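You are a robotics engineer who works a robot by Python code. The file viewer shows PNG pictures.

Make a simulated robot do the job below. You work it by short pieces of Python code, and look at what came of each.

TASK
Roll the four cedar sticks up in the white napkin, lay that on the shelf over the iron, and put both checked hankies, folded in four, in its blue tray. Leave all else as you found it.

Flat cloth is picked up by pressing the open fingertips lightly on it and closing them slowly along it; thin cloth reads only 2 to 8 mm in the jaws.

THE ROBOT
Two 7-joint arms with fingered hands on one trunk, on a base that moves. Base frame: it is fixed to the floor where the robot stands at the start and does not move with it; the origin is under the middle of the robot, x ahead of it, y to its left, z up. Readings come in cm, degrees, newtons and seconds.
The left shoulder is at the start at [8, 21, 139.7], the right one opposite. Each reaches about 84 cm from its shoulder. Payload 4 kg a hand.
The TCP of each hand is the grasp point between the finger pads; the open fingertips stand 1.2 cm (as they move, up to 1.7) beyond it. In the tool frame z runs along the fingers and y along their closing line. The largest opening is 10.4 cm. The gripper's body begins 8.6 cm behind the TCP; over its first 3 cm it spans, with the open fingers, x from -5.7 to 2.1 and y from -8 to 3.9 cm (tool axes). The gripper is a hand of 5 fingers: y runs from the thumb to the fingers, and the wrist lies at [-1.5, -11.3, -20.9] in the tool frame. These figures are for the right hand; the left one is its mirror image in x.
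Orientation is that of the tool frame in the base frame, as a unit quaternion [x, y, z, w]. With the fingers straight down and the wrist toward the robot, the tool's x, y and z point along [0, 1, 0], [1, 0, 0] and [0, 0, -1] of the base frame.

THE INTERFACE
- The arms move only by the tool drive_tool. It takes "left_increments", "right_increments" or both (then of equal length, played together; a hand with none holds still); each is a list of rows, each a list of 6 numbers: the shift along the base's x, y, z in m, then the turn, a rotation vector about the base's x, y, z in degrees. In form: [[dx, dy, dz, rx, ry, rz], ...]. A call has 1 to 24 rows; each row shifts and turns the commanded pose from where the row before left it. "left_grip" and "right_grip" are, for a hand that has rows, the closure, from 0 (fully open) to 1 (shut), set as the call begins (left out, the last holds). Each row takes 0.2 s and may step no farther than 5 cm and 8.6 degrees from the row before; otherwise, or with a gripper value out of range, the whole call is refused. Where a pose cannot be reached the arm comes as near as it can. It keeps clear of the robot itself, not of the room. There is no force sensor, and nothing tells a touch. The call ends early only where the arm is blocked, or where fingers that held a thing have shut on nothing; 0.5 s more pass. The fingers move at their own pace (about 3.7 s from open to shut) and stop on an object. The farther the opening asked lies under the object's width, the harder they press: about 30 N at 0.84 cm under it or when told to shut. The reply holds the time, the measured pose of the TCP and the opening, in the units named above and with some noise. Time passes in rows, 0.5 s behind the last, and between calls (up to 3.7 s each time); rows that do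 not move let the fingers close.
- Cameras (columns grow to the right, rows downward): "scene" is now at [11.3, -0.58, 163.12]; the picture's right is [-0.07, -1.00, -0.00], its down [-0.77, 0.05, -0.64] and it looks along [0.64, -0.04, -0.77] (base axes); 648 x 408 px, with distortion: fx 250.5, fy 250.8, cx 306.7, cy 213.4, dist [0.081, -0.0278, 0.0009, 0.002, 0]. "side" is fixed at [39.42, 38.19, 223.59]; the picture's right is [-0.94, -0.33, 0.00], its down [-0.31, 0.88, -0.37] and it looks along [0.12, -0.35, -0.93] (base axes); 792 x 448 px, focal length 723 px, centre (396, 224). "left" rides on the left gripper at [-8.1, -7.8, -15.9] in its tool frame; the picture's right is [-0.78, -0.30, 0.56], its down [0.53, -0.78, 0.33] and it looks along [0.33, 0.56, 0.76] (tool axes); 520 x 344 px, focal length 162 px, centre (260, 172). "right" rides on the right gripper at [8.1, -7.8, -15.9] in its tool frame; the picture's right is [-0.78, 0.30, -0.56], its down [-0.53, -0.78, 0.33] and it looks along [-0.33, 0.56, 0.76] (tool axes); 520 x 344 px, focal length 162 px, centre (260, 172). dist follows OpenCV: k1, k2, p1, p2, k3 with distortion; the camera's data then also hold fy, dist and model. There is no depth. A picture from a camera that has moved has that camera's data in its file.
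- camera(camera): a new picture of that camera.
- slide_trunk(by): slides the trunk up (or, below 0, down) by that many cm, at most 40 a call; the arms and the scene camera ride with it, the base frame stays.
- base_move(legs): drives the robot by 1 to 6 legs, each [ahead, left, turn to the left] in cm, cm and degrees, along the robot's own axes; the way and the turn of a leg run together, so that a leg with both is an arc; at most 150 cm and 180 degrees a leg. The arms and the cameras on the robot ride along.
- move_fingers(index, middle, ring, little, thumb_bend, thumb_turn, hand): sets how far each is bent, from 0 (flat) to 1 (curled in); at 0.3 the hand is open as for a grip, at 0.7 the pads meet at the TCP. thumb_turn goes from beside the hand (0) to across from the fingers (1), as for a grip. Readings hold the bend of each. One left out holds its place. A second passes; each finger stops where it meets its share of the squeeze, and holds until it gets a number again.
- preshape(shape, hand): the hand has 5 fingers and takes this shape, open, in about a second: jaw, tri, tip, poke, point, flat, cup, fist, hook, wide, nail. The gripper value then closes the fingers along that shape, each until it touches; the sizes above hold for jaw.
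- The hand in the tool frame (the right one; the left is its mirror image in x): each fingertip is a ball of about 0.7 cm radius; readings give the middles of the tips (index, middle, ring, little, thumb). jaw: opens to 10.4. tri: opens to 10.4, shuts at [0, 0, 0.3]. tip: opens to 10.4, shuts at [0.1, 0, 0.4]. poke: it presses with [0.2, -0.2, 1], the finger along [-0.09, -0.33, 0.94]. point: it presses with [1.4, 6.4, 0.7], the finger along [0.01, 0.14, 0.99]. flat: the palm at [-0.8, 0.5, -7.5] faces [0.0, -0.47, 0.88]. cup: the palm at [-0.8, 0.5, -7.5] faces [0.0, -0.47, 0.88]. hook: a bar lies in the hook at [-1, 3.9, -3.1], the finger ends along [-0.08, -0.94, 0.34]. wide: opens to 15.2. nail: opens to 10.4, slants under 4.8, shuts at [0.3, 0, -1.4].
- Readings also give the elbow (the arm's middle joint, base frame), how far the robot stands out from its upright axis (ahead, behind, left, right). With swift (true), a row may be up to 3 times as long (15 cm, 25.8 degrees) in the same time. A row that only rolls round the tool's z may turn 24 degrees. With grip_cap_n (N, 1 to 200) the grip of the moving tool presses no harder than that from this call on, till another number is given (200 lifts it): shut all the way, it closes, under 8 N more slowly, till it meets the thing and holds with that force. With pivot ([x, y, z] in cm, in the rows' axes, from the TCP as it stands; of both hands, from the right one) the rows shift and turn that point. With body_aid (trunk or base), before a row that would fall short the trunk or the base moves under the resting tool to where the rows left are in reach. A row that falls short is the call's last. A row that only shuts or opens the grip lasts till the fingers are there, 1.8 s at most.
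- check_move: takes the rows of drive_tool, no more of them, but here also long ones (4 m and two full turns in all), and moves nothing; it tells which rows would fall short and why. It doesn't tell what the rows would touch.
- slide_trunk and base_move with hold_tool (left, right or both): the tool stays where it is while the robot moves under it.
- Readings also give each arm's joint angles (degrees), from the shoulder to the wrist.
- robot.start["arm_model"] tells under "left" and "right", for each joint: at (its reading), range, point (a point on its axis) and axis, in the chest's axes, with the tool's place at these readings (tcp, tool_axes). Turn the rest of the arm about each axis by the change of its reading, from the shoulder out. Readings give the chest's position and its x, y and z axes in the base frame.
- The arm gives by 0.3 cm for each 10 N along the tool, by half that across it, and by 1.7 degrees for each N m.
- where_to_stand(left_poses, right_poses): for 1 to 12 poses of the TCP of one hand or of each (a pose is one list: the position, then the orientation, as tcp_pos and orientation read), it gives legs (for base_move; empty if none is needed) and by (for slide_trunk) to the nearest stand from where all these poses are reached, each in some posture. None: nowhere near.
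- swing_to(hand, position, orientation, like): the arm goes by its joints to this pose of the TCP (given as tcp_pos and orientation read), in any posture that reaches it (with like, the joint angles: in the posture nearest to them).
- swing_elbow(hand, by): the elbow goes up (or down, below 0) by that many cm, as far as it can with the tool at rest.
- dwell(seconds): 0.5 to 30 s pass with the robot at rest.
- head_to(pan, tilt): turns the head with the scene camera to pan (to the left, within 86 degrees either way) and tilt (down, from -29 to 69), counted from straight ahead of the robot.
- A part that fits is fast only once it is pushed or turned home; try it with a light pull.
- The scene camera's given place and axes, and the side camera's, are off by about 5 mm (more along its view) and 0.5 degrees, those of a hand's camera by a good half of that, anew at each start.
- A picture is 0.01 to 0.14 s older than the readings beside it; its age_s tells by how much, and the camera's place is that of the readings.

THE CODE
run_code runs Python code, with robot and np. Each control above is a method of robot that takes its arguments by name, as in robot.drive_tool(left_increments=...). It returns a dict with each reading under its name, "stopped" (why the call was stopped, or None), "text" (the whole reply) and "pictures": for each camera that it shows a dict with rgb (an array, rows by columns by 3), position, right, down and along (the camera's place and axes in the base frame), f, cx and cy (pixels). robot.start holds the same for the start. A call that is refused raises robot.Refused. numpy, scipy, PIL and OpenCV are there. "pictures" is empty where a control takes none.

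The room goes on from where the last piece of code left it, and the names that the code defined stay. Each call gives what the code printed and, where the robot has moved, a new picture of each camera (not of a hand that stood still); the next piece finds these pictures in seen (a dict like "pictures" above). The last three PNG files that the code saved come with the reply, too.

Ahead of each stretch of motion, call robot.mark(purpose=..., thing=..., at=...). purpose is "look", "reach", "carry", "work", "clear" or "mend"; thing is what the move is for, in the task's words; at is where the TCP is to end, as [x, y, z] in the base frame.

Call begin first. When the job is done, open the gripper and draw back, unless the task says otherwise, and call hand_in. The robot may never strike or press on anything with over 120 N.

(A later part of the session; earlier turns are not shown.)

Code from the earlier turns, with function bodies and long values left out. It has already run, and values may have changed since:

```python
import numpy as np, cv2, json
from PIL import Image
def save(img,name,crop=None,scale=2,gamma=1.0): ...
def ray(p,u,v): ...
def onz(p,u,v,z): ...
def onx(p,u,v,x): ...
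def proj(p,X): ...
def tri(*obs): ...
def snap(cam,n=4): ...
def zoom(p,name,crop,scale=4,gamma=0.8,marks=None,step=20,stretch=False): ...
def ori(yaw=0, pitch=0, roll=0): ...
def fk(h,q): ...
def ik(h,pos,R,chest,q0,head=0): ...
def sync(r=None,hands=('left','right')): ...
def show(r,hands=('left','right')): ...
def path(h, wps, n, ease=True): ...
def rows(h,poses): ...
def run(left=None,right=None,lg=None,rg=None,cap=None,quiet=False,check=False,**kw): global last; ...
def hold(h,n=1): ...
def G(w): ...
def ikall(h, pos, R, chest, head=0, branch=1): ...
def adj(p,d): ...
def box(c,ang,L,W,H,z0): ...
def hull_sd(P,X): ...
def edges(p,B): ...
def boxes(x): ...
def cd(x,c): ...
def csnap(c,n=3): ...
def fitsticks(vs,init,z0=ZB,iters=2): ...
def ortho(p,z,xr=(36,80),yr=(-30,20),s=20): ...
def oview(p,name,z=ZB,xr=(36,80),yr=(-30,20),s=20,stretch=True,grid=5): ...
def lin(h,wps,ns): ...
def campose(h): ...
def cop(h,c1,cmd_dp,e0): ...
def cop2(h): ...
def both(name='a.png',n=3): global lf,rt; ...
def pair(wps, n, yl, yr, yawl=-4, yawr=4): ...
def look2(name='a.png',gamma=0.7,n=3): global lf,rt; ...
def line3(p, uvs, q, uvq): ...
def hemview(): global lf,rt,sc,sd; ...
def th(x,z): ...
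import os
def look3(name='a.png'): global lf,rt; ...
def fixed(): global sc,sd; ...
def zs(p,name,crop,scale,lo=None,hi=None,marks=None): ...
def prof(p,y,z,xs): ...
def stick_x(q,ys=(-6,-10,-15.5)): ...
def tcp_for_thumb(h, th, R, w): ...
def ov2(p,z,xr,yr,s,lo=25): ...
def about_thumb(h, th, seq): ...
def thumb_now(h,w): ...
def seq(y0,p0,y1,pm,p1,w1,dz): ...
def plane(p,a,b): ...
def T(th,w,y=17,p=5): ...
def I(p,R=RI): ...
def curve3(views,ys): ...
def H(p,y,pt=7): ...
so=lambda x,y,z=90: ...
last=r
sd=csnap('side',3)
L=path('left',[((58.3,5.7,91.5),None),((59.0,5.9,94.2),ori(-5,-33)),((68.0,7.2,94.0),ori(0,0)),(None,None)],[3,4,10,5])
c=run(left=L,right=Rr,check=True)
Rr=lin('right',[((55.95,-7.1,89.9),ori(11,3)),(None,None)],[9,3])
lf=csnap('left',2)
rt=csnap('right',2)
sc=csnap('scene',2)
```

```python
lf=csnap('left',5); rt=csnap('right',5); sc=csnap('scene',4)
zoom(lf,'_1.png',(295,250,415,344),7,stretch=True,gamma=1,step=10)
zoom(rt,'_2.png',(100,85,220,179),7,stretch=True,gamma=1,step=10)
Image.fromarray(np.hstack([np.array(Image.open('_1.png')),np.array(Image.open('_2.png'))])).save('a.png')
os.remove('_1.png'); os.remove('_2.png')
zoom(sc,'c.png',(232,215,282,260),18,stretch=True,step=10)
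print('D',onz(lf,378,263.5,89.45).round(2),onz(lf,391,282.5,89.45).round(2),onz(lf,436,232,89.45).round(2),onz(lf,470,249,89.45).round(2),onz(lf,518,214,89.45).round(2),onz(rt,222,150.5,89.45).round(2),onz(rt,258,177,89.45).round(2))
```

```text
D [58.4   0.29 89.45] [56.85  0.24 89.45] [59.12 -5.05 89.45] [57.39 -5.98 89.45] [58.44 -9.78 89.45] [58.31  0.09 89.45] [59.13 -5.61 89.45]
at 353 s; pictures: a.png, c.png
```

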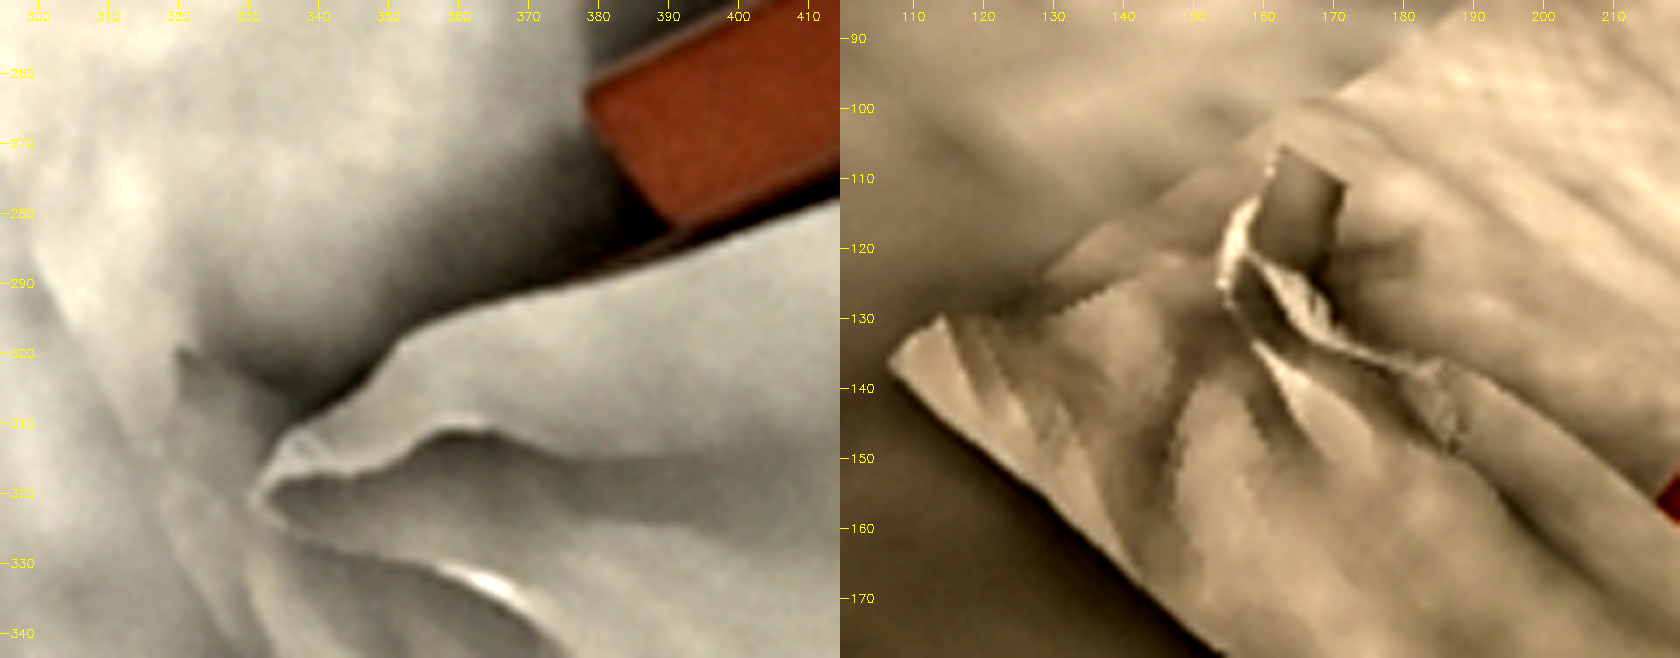

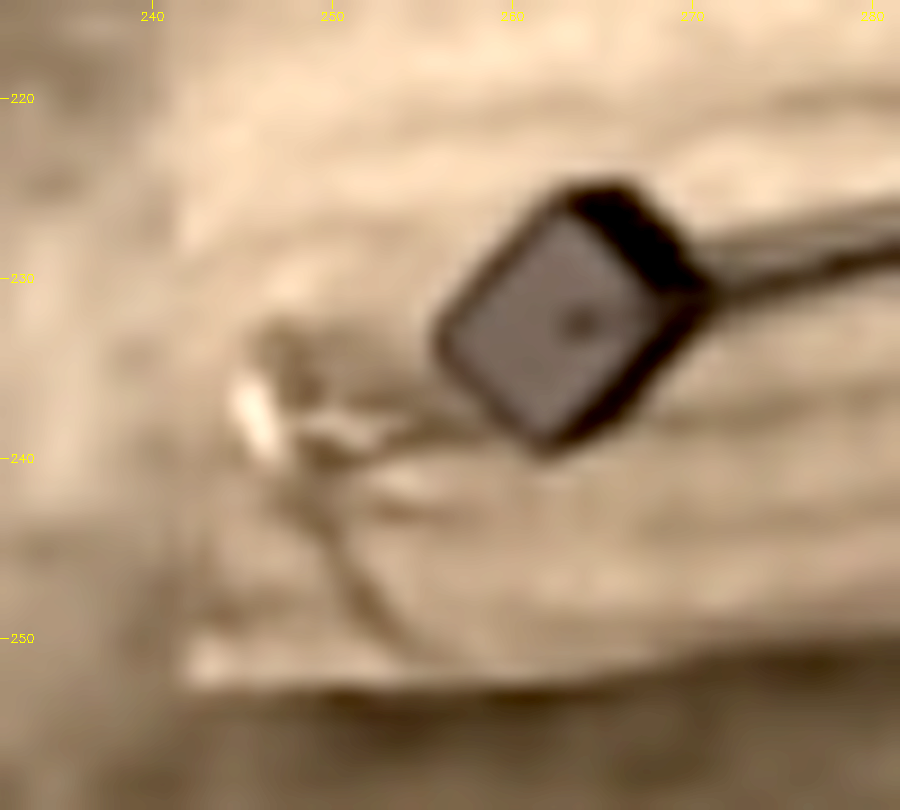

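```python
print('kink',tri((lf,332,320),(rt,155,126)),'k2',tri((lf,337,312),(rt,158,121)),'tip',tri((lf,320,299),(rt,171.5,111)),'tip2',tri((lf,317.5,316),(rt,162.5,106)),'e',tri((lf,357,310.5),(rt,171,134)))
def T(th,w,y=12,p=-6): return (tcp_for_thumb('right',th,ori(y,p),w),ori(y,p))
Rr=path('right',[((55.95,-7.1,90.0),None),((56.2,-7.3,93.0),ori(11,0)),T((58.2,-10.8,92.8),7.3)],[3,4,5])
L=path('left',[((63,7.2,94.6),ori(-8,0)),((55.6,6.4,93.8),ori(-18,0))],[6,6])
c=run(left=L,right=Rr,check=True)
if 'every row' in c['text']:
    robot.mark(purpose='mend',thing='cedar stick: draw the far one clear',at=[64,-10,90.3])
    r=run(left=L,right=Rr,rg=G(7.4),lg=G(3.6))
    lf=csnap('left',2); zoom(lf,'c.png',(200,60,520,344),3,stretch=True); rt=csnap('right',2); zoom(rt,'b.png',(60,60,380,344),3,stretch=True)
```

```text
kink (array([55.31,  6.86, 88.63]), [0.12, 0.12]) k2 (array([55.75,  6.45, 89.  ]), [0.39, 0.39]) tip (array([57.28,  6.77, 89.89]), [0.05, 0.05]) tip2 (array([56.31,  7.22, 90.84]), [0.13, 0.13]) e (array([55.53,  4.58, 89.14]), [0.41, 0.41])
left rows 12 max step 1.44 1.67
right rows 12 max step 2.01 1.22
every row is in reach
left fingertips at the last pose, as now bent (base frame): [[57.8, 5.0, 93.4], [58.4, 6.6, 93.4], [58.9, 8.2, 93.8], [59.6, 9.6, 95.0], [52.8, 7.2, 93.5]]
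right fingertips at the last pose, as now bent (base frame): [[66.1, -8.4, 91.8], [66.3, -10.1, 91.8], [66.2, -11.9, 92.3], [66.7, -13.3, 93.5], [58.2, -10.6, 92.8]]
t 358.3 stopped None
left [55.53, 6.31, 93.77] err [-0.07 -0.09 -0.03] [-0.2 -0.3  0.2] w 3.7 bend [0.56, 0.56, 0.56, 0.56, 0.55, 1.0]
   tips [[-0.64, 2.5, 0.39], [1.1, 2.57, 0.42], [2.8, 2.48, 0.0], [4.16, 2.88, -1.2], [-0.04, -2.43, 0.24]] q [47.9, 50.2, -79.8, 99.8, 35.1, -70.2, 26.4] elb [24.9, 32.2, 106.2]
right [62.4, -9.77, 92.67] err [-0.06  0.12  0.03] [ 0.3  0.1 -0.1] w 7.45 bend [0.41, 0.42, 0.41, 0.42, 0.41, 0.99]
   tips [[0.54, 4.38, 0.45], [-1.11, 4.4, 0.4], [-2.79, 4.6, 0.04], [-4.31, 4.59, -1.42], [0.0, -4.54, 0.32]] q [13.2, 91.7, -116.4, 71.3, -108.6, 45.7, -119.7] elb [39.6, -36.7, 127.5]
at 358 s; pictures: scene, right, left, side, c.png, b.png
```

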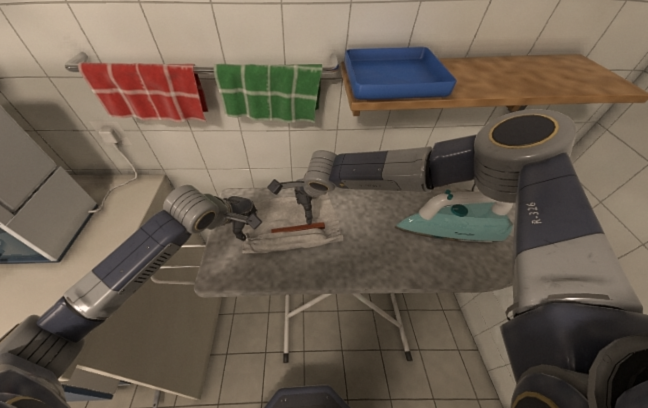

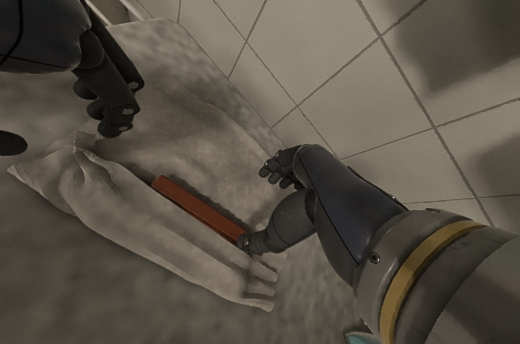

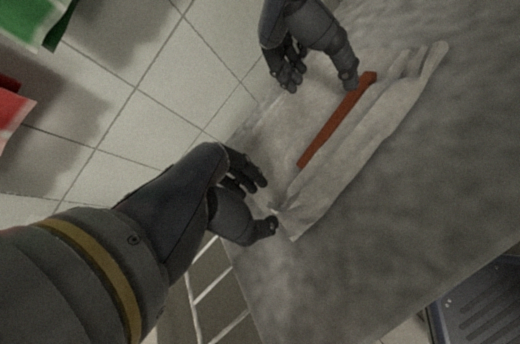

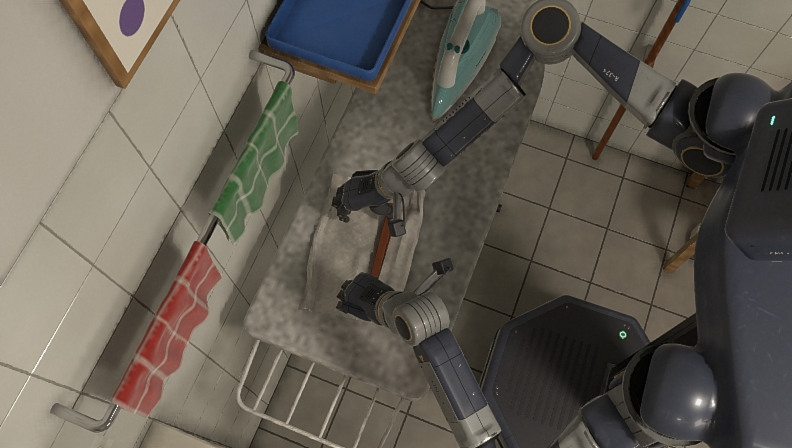

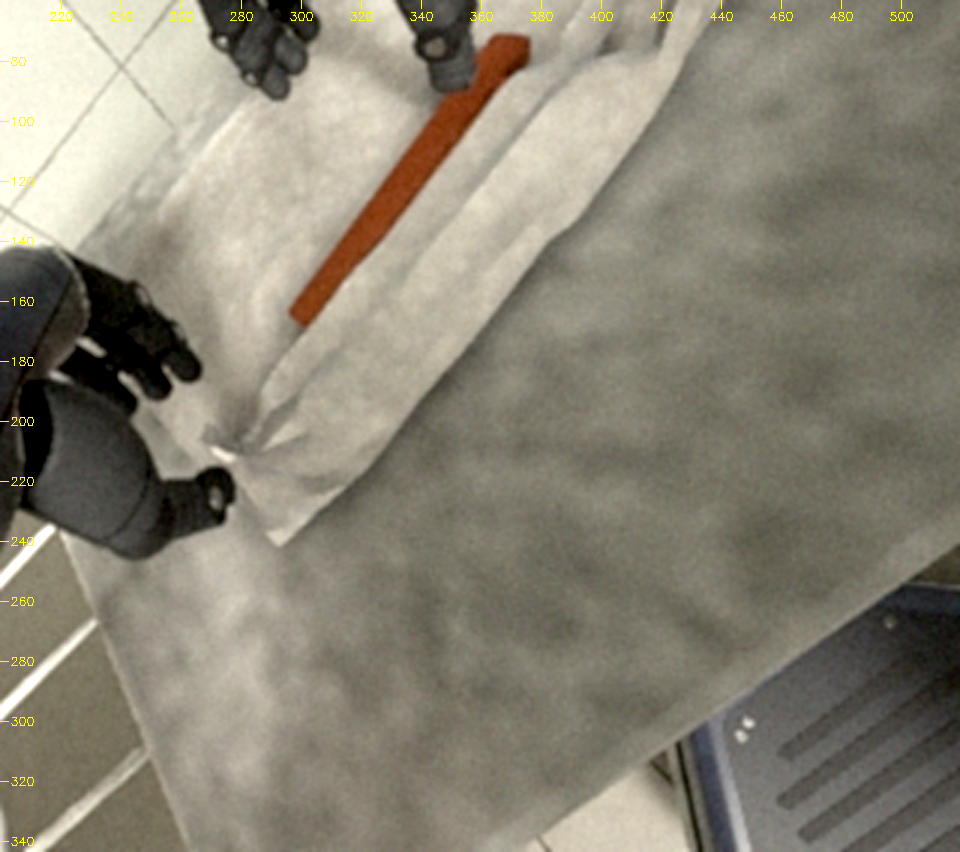

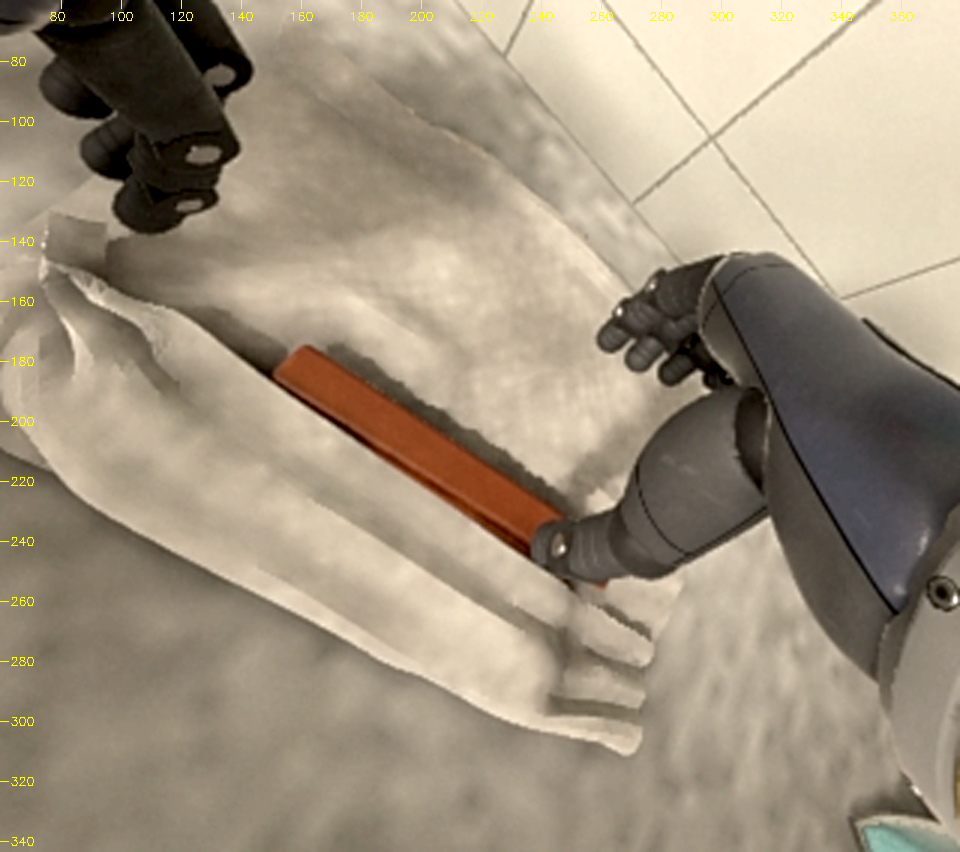

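```python
lf=csnap('left',5); rt=csnap('right',5); sc=csnap('scene',4); sd=csnap('side',4)
zoom(lf,'_1.png',(255,160,335,245),10,stretch=True,gamma=1,step=10)
zoom(rt,'_2.png',(50,120,135,205),10,stretch=True,gamma=1,step=10)
Image.fromarray(np.hstack([np.array(Image.open('_1.png')),np.array(Image.open('_2.png'))])).save('a.png')
os.remove('_1.png'); os.remove('_2.png')
zoom(sc,'c.png',(232,205,352,260),10,stretch=True,step=10)
print('D',[onz(rt,u,v,89.45).round(2) for u,v in ((161.5,174.5),(151,184),(245,231),(232,239))],[onz(lf,u,v,89.45).round(2) for u,v in ((296,164),(364,71),(375.5,72))])
```

```text
D [array([5.836e+01, 7.000e-02, 8.945e+01]), array([5.697e+01, 1.000e-02, 8.945e+01]), array([ 59.56, -11.82,  89.45]), array([ 57.82, -10.94,  89.45])] [array([58.18,  0.31, 89.45]), array([ 60.03, -15.23,  89.45]), array([ 58.53, -15.39,  89.45])]
at 358 s; pictures: a.png, c.png
```

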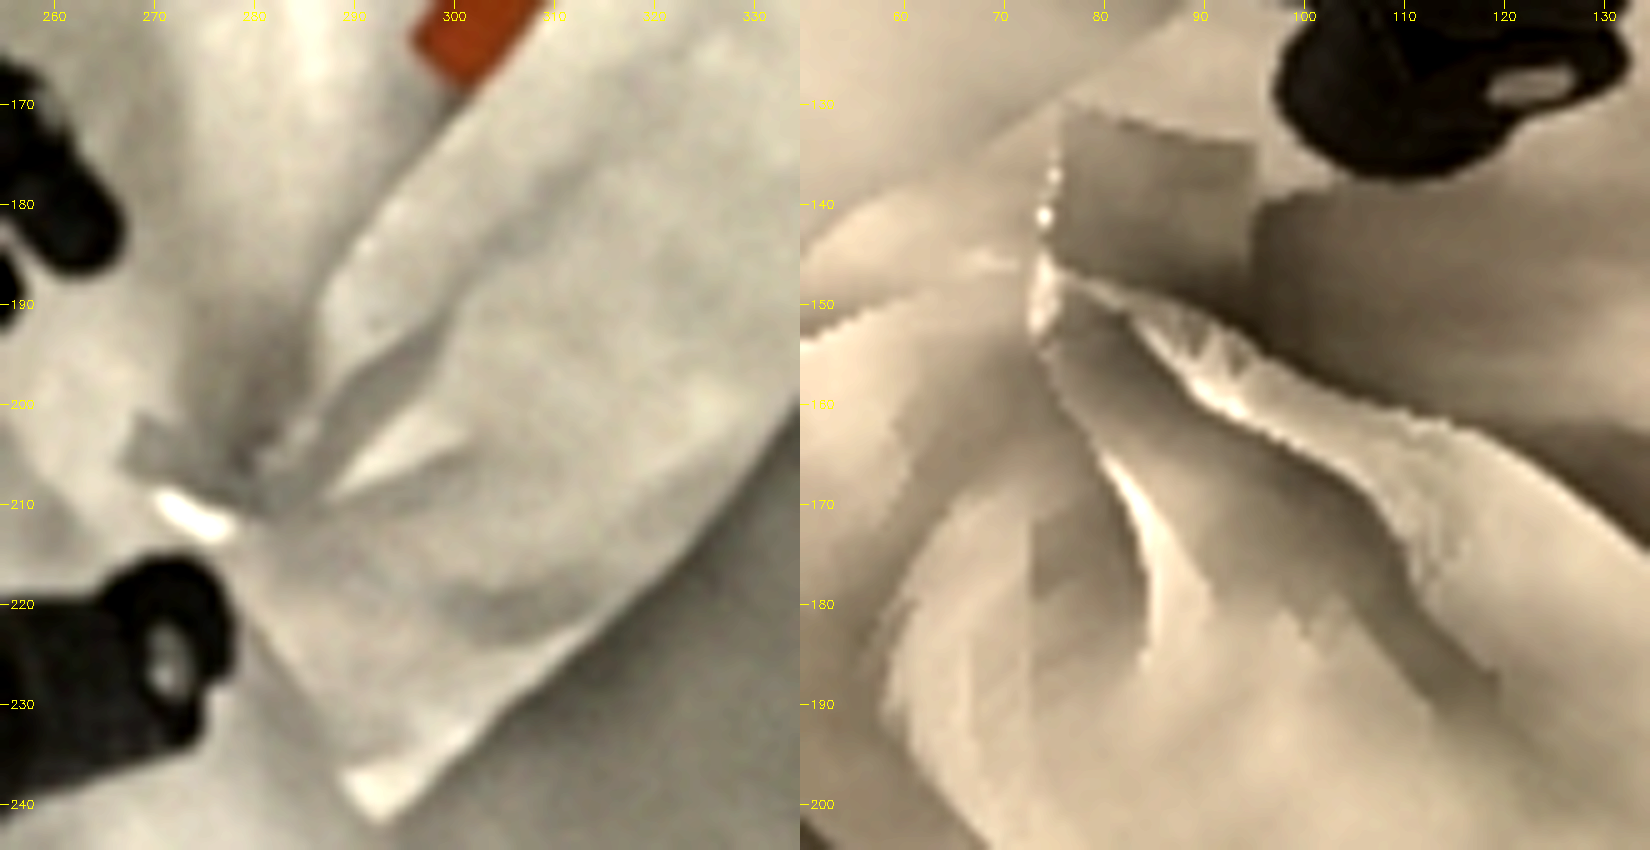

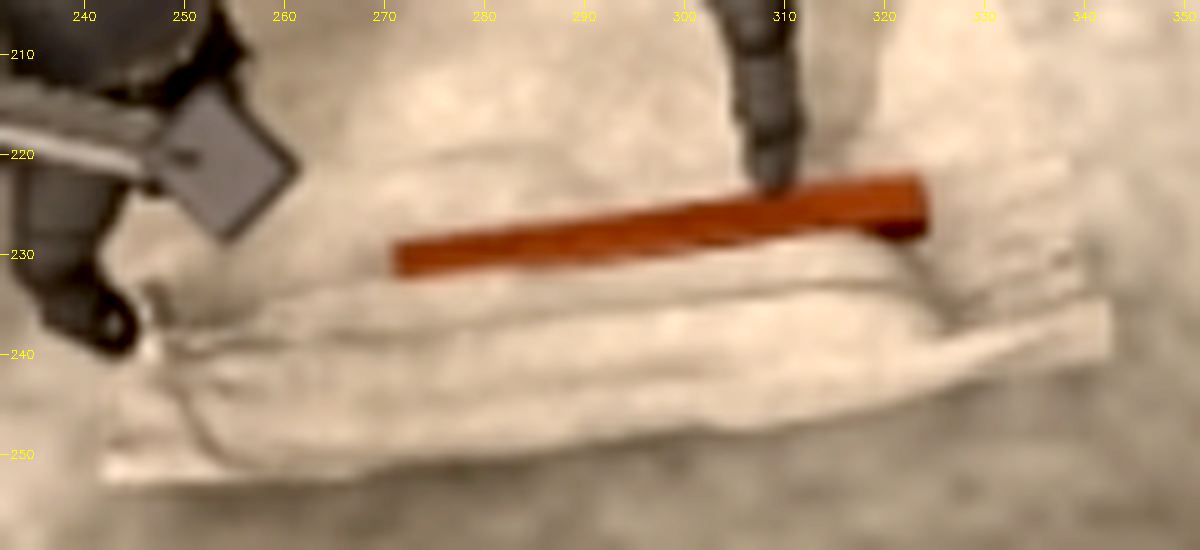

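```python
print('t1',tri((lf,266.7,206),(rt,76,130.5)),'t2',tri((lf,268.7,200.3),(rt,95,134)),'kink',tri((lf,277,211),(rt,74,147)),'kink low',tri((lf,280,206),(rt,94,149)))
print('crest',tri((lf,290,197),(rt,106,168)),'edge',tri((lf,287,189),(rt,116,162)))
for yw in (-60,-80,-90):
    c=robot.check_move(left_increments=rows('left',path('left',[((56.2,6.9,89.9),ori(yw,0))],12))); print(yw,c['text'])
```

```text
t1 (array([56.44,  7.27, 90.58]), [0.02, 0.02]) t2 (array([57.31,  6.75, 89.72]), [0.04, 0.04]) kink (array([55.43,  6.89, 89.24]), [0.08, 0.08]) kink low (array([56.41,  6.53, 87.71]), [0.03, 0.03])
crest (array([55.73,  4.23, 88.54]), [0.17, 0.17]) edge (array([56.57,  3.76, 89.34]), [0.03, 0.03])
-60 every row is in reach
left fingertips at the last pose, as now bent (base frame): [[56.8, 4.4, 89.5], [58.3, 5.2, 89.5], [59.7, 6.1, 89.9], [61.2, 6.6, 91.1], [54.8, 9.0, 89.6]]
-80 every row is in reach
left fingertips at the last pose, as now bent (base frame): [[55.9, 4.3, 89.5], [57.6, 4.5, 89.5], [59.3, 4.9, 89.9], [60.8, 4.9, 91.1], [55.6, 9.3, 89.6]]
-90 every row is in reach
left fingertips at the last pose, as now bent (base frame): [[55.5, 4.4, 89.5], [57.2, 4.3, 89.5], [58.9, 4.4, 89.9], [60.4, 4.1, 91.1], [56.1, 9.4, 89.6]]
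at 358 s; pictures: scene, side
```

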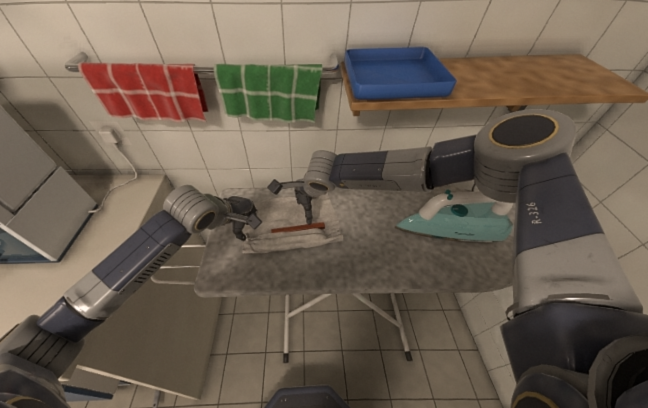

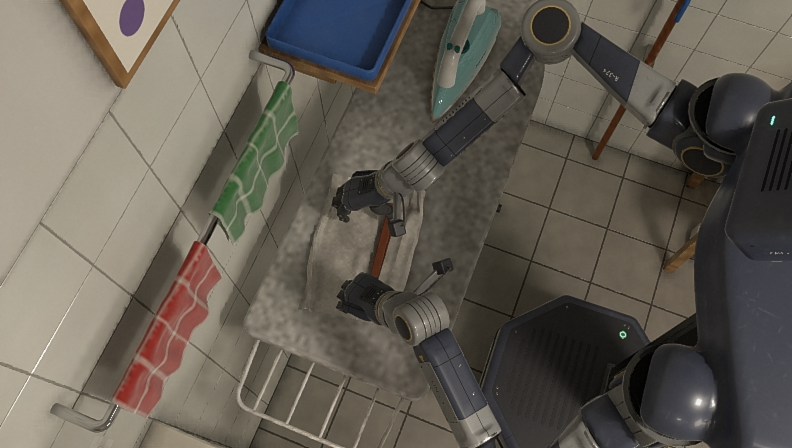

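```python
L=path('left',[((56.2,6.85,92.6),ori(-88,0)),((56.3,6.85,89.6),None)],[10,4])
Rr=path('right',[T((58.45,-11.5,91.2),7.5,12,-2),T((58.45,-11.5,89.97),7.5,12,-2)],[10,4])
c=run(left=L,right=Rr,check=True)
if 'every row' in c['text']:
    r=run(left=L,right=Rr,lg=G(2.5))
    Rr=lin('right',[T((61.3,-10.9,89.97),2.9,16,-2),(None,None)],[8,1])
    r=run(left=hold('left',9),right=Rr,lg=1,rg=G(2.9),cap=20)
    both(n=2); rt=csnap('right',2); zoom(rt,'b.png',(20,60,340,344),3,stretch=True); sc=csnap('scene',2); zoom(sc,'c.png',(220,170,380,300),7,stretch=True)
```

```text
left rows 14 max step 0.95 7.0
right rows 14 max step 0.36 0.4
every row is in reach
left fingertips at the last pose, as now bent (base frame): [[55.7, 4.3, 89.2], [57.4, 4.3, 89.2], [59.1, 4.4, 89.6], [60.6, 4.2, 90.8], [56.1, 9.3, 89.3]]
right fingertips at the last pose, as now bent (base frame): [[66.9, -9.0, 89.5], [67.2, -10.7, 89.5], [67.7, -12.3, 89.9], [68.2, -13.8, 91.3], [58.3, -11.5, 89.9]]
t 361.5 stopped None
left [56.18, 6.84, 89.56] err [-0.12 -0.01 -0.04] [-0.2 -0.   0.3] w 2.54 bend [0.61, 0.6, 0.6, 0.6, 0.61, 1.0]
   tips [[-0.57, 1.86, 0.28], [1.08, 2.09, 0.4], [2.77, 2.03, -0.04], [4.26, 2.32, -1.22], [0.11, -2.16, 0.26]] q [38.4, 59.0, -74.4, 64.8, 90.3, -74.7, -70.4] elb [29.8, 31.2, 109.8]
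right [62.77, -10.46, 90.41] err [-0.04  0.11  0.3 ] [0.  0.4 0. ] w 7.45 bend [0.41, 0.42, 0.41, 0.42, 0.41, 0.99]
   tips [[0.54, 4.38, 0.45], [-1.11, 4.4, 0.4], [-2.79, 4.6, 0.04], [-4.31, 4.59, -1.42], [-0.05, -4.58, 0.23]] q [14.2, 89.2, -119.2, 72.4, -117.8, 41.6, -112.5] elb [39.5, -37.2, 126.3]
t 364.0 stopped None
left [56.22, 6.81, 89.56] err [-0.08 -0.04 -0.04] [-0.2 -0.   0.3] w 0.0 bend [0.69, 0.71, 0.72, 0.72, 0.7, 1.0]
   tips [[-0.68, 0.28, 0.43], [0.92, 0.16, 0.53], [2.84, -0.12, 0.09], [4.28, 0.25, -1.22], [-0.01, -0.57, 0.32]] q [38.4, 59.0, -74.4, 64.8, 90.3, -74.7, -70.3] elb [29.8, 31.2, 109.8]
right [63.27, -10.27, 90.14] err [-0.11  0.03 -0.05] [ 0.   0.2 -0.1] w 2.78 bend [0.59, 0.59, 0.59, 0.59, 0.58, 1.0]
   tips [[0.51, 2.15, 0.34], [-1.11, 2.14, 0.43], [-2.72, 2.24, 0.03], [-4.29, 2.39, -1.17], [-0.04, -2.68, 0.36]] q [14.2, 88.8, -119.4, 70.8, -115.7, 38.6, -118.3] elb [39.5, -37.2, 126.0]
at 364 s; pictures: scene, right, left, side, a.png, b.png, c.png
```

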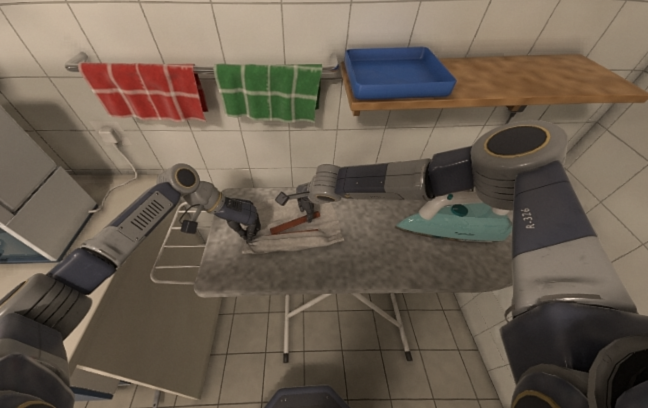

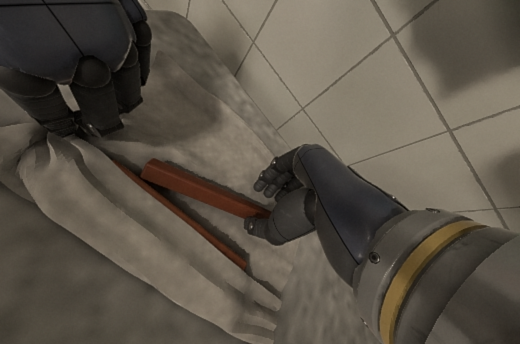

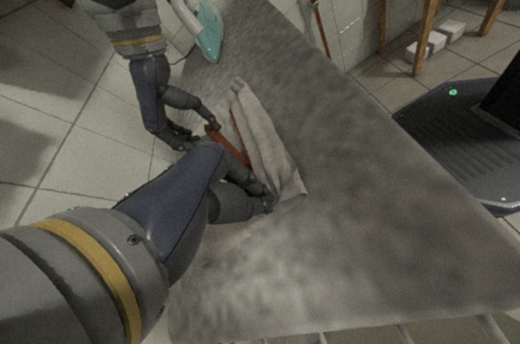

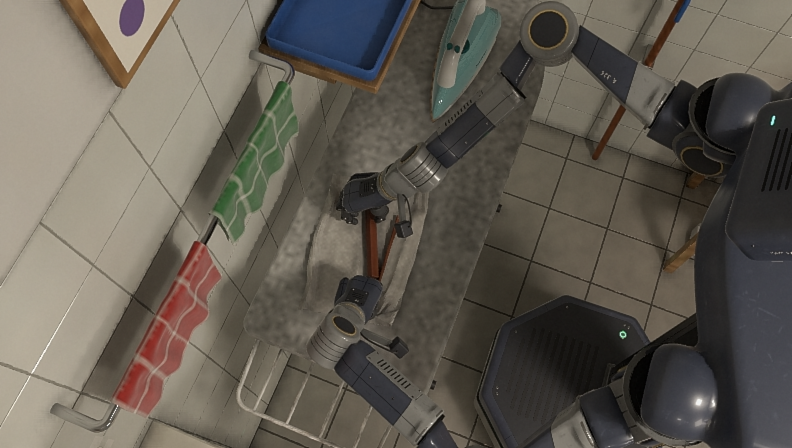

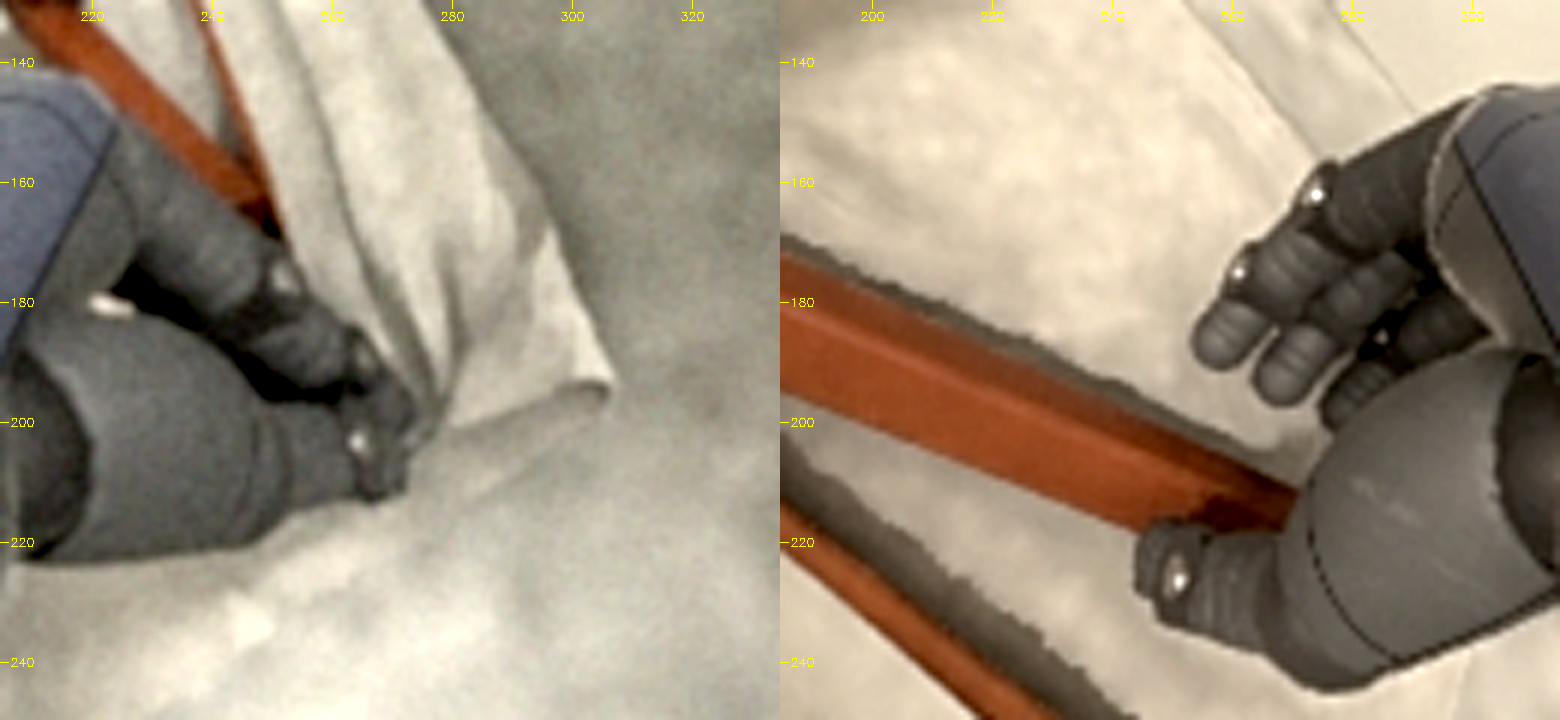

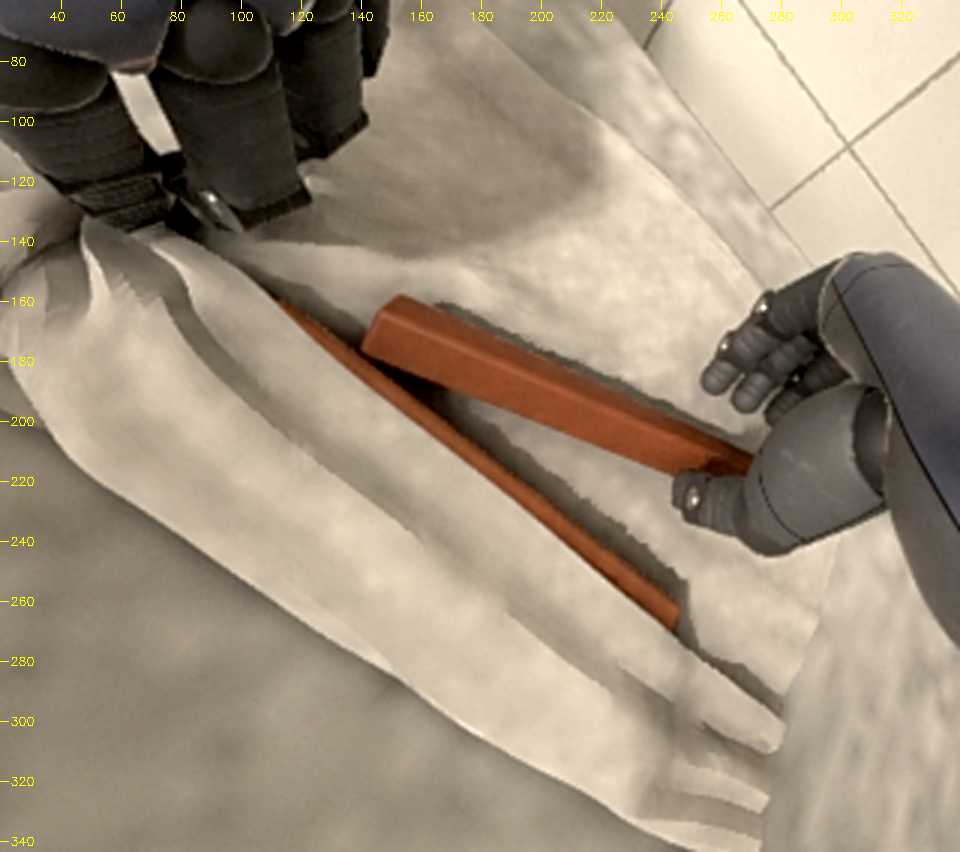

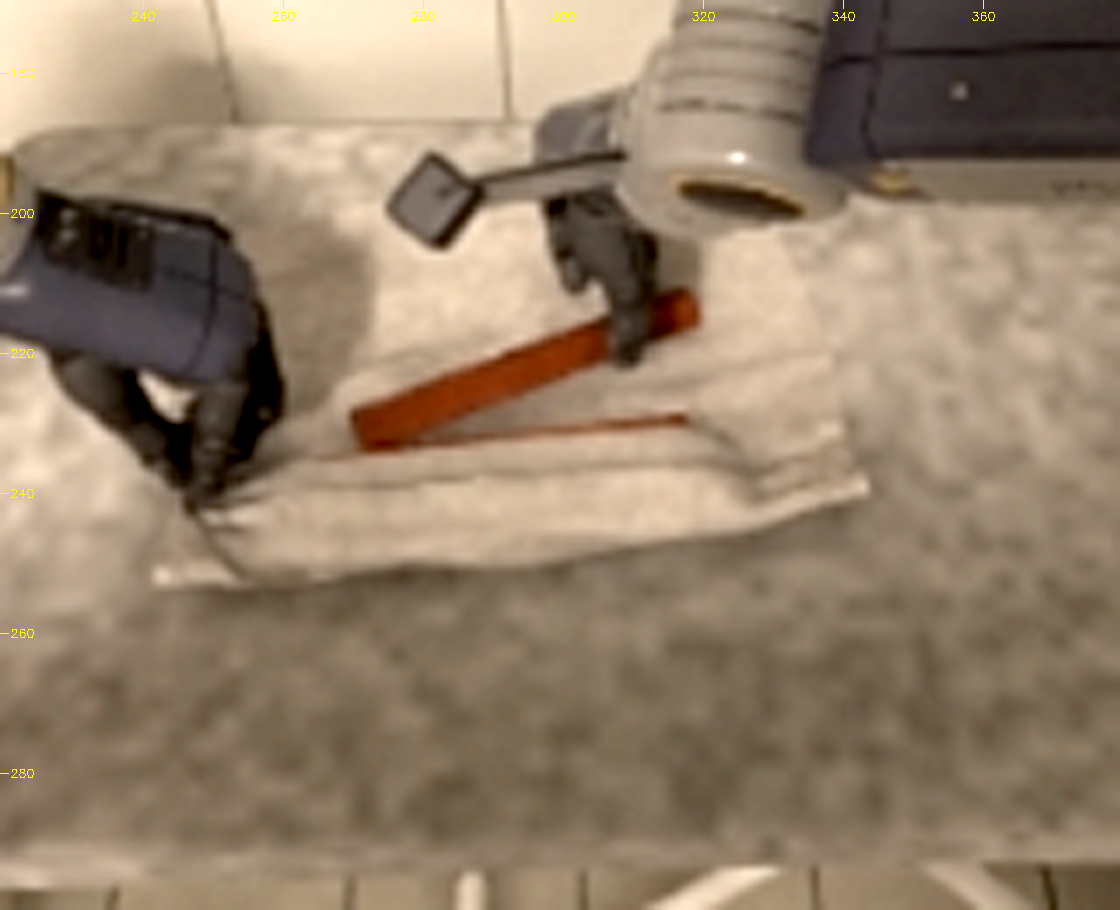

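```python
lf=csnap('left',5); rt=csnap('right',5); sc=csnap('scene',4); sd=csnap('side',4)
zoom(rt,'a.png',(100,140,300,290),6,stretch=True,gamma=.8,step=10)
zoom(sc,'_1.png',(255,200,335,250),10,stretch=True,step=10)
zoom(lf,'_2.png',(190,100,270,180),10,stretch=True,step=10)
a1=np.array(Image.open('_1.png')); a2=np.array(Image.open('_2.png'))
Image.fromarray(np.vstack([a1,a2])).save('c.png'); os.remove('_1.png'); os.remove('_2.png')
oview(sd,'b.png',89.5,(48,76),(-23,8),32,True,2)
```

```text
at 364 s; pictures: a.png, c.png, b.png
```

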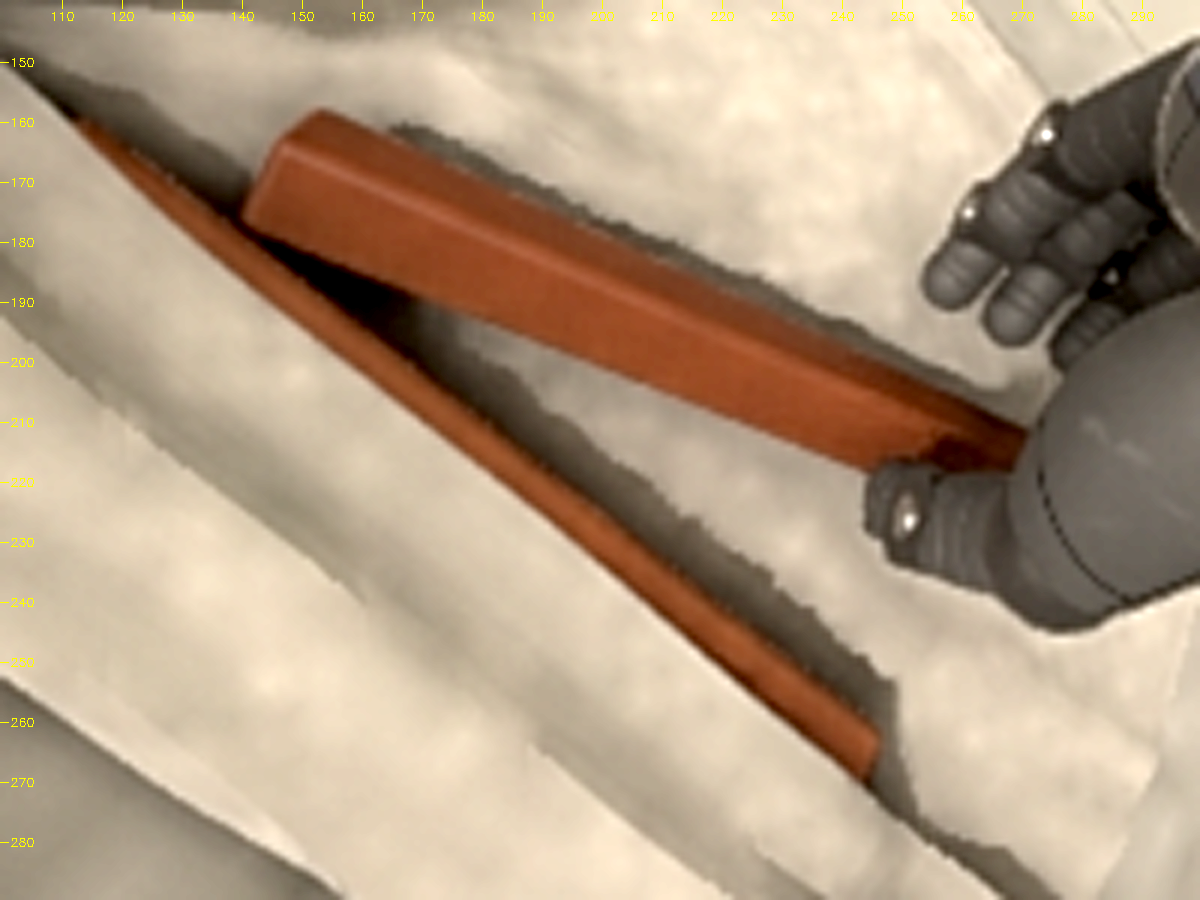

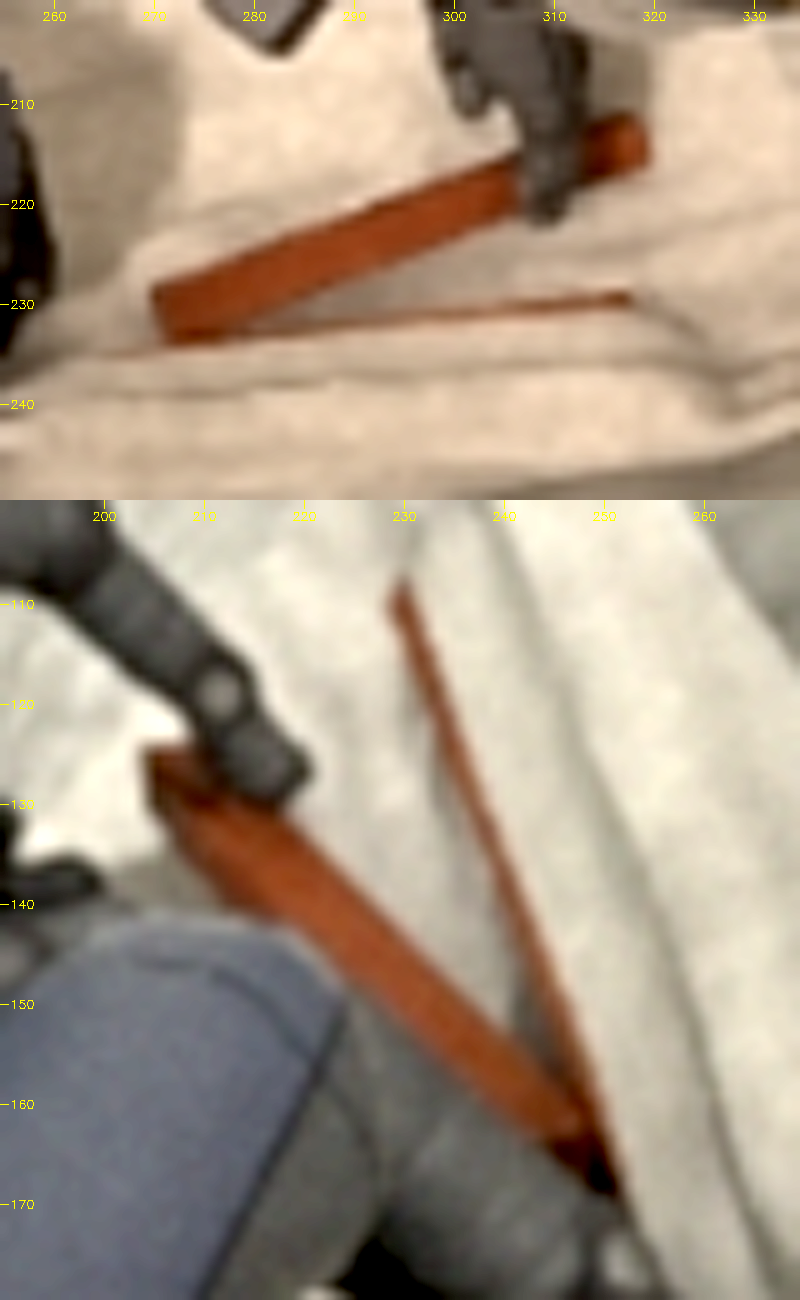

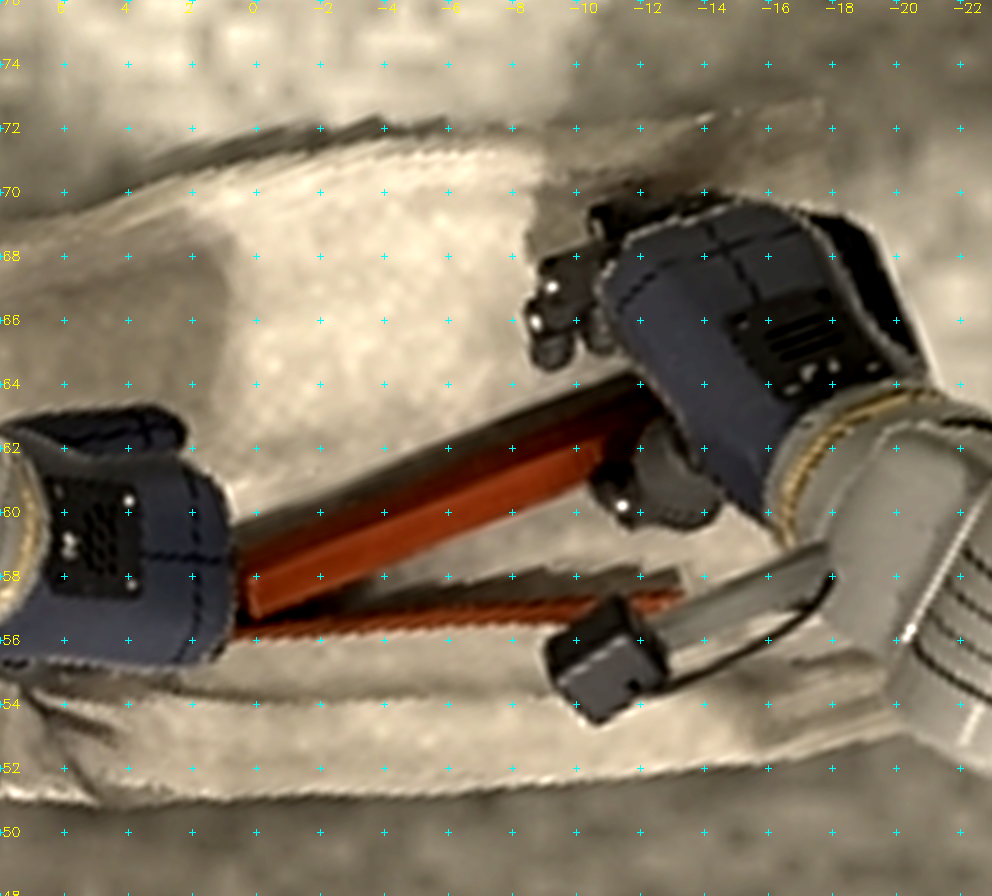

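```python
robot.mark(purpose='reach',thing='cedar stick (the far one)',at=[62.35,-11.2,89.4])
Rr=path('right',[((62.9,-10.6,90.9),ori(19,-1)),((62.4,-11.2,90.3),ori(22,0)),((62.35,-11.2,89.38),ori(22,0))],[3,3,3])
L=path('left',[((55.6,6.8,91.5),ori(-88,-3)),((53.4,6.5,93.6),ori(-85,-12))],[4,5])
r=run(left=L,right=Rr,rg=G(3.6))
rt=csnap('right',2); zoom(rt,'b.png',(20,60,340,344),3,stretch=True); sc=csnap('scene',2); zoom(sc,'c.png',(220,170,380,300),7,stretch=True)
lf=csnap('left',2); zoom(lf,'a.png',(170,60,350,240),5,stretch=True)
```

```text
t 366.3 stopped None
left [53.3, 6.48, 93.52] err [-0.1  -0.02 -0.08] [-0.1 -0.1  0.1] w 0.0 bend [0.69, 0.71, 0.72, 0.72, 0.7, 1.0]
   tips [[-0.68, 0.28, 0.43], [0.92, 0.16, 0.53], [2.84, -0.12, 0.09], [4.28, 0.25, -1.22], [-0.01, -0.57, 0.32]] q [39.0, 65.7, -79.3, 78.9, 82.7, -78.2, -49.4] elb [30.9, 32.5, 113.1]
right [62.2, -11.11, 89.38] err [-0.15  0.09  0.  ] [ 0.2  0.  -0.2] w 3.54 bend [0.56, 0.56, 0.56, 0.56, 0.56, 1.0]
   tips [[0.59, 2.5, 0.4], [-1.08, 2.49, 0.37], [-2.7, 2.71, -0.01], [-4.3, 2.81, -1.15], [-0.01, -2.61, 0.28]] q [18.3, 88.1, -120.7, 74.9, -120.5, 33.1, -119.8] elb [38.8, -39.2, 125.7]
at 366 s; pictures: scene, right, left, side, b.png, c.png, a.png
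```

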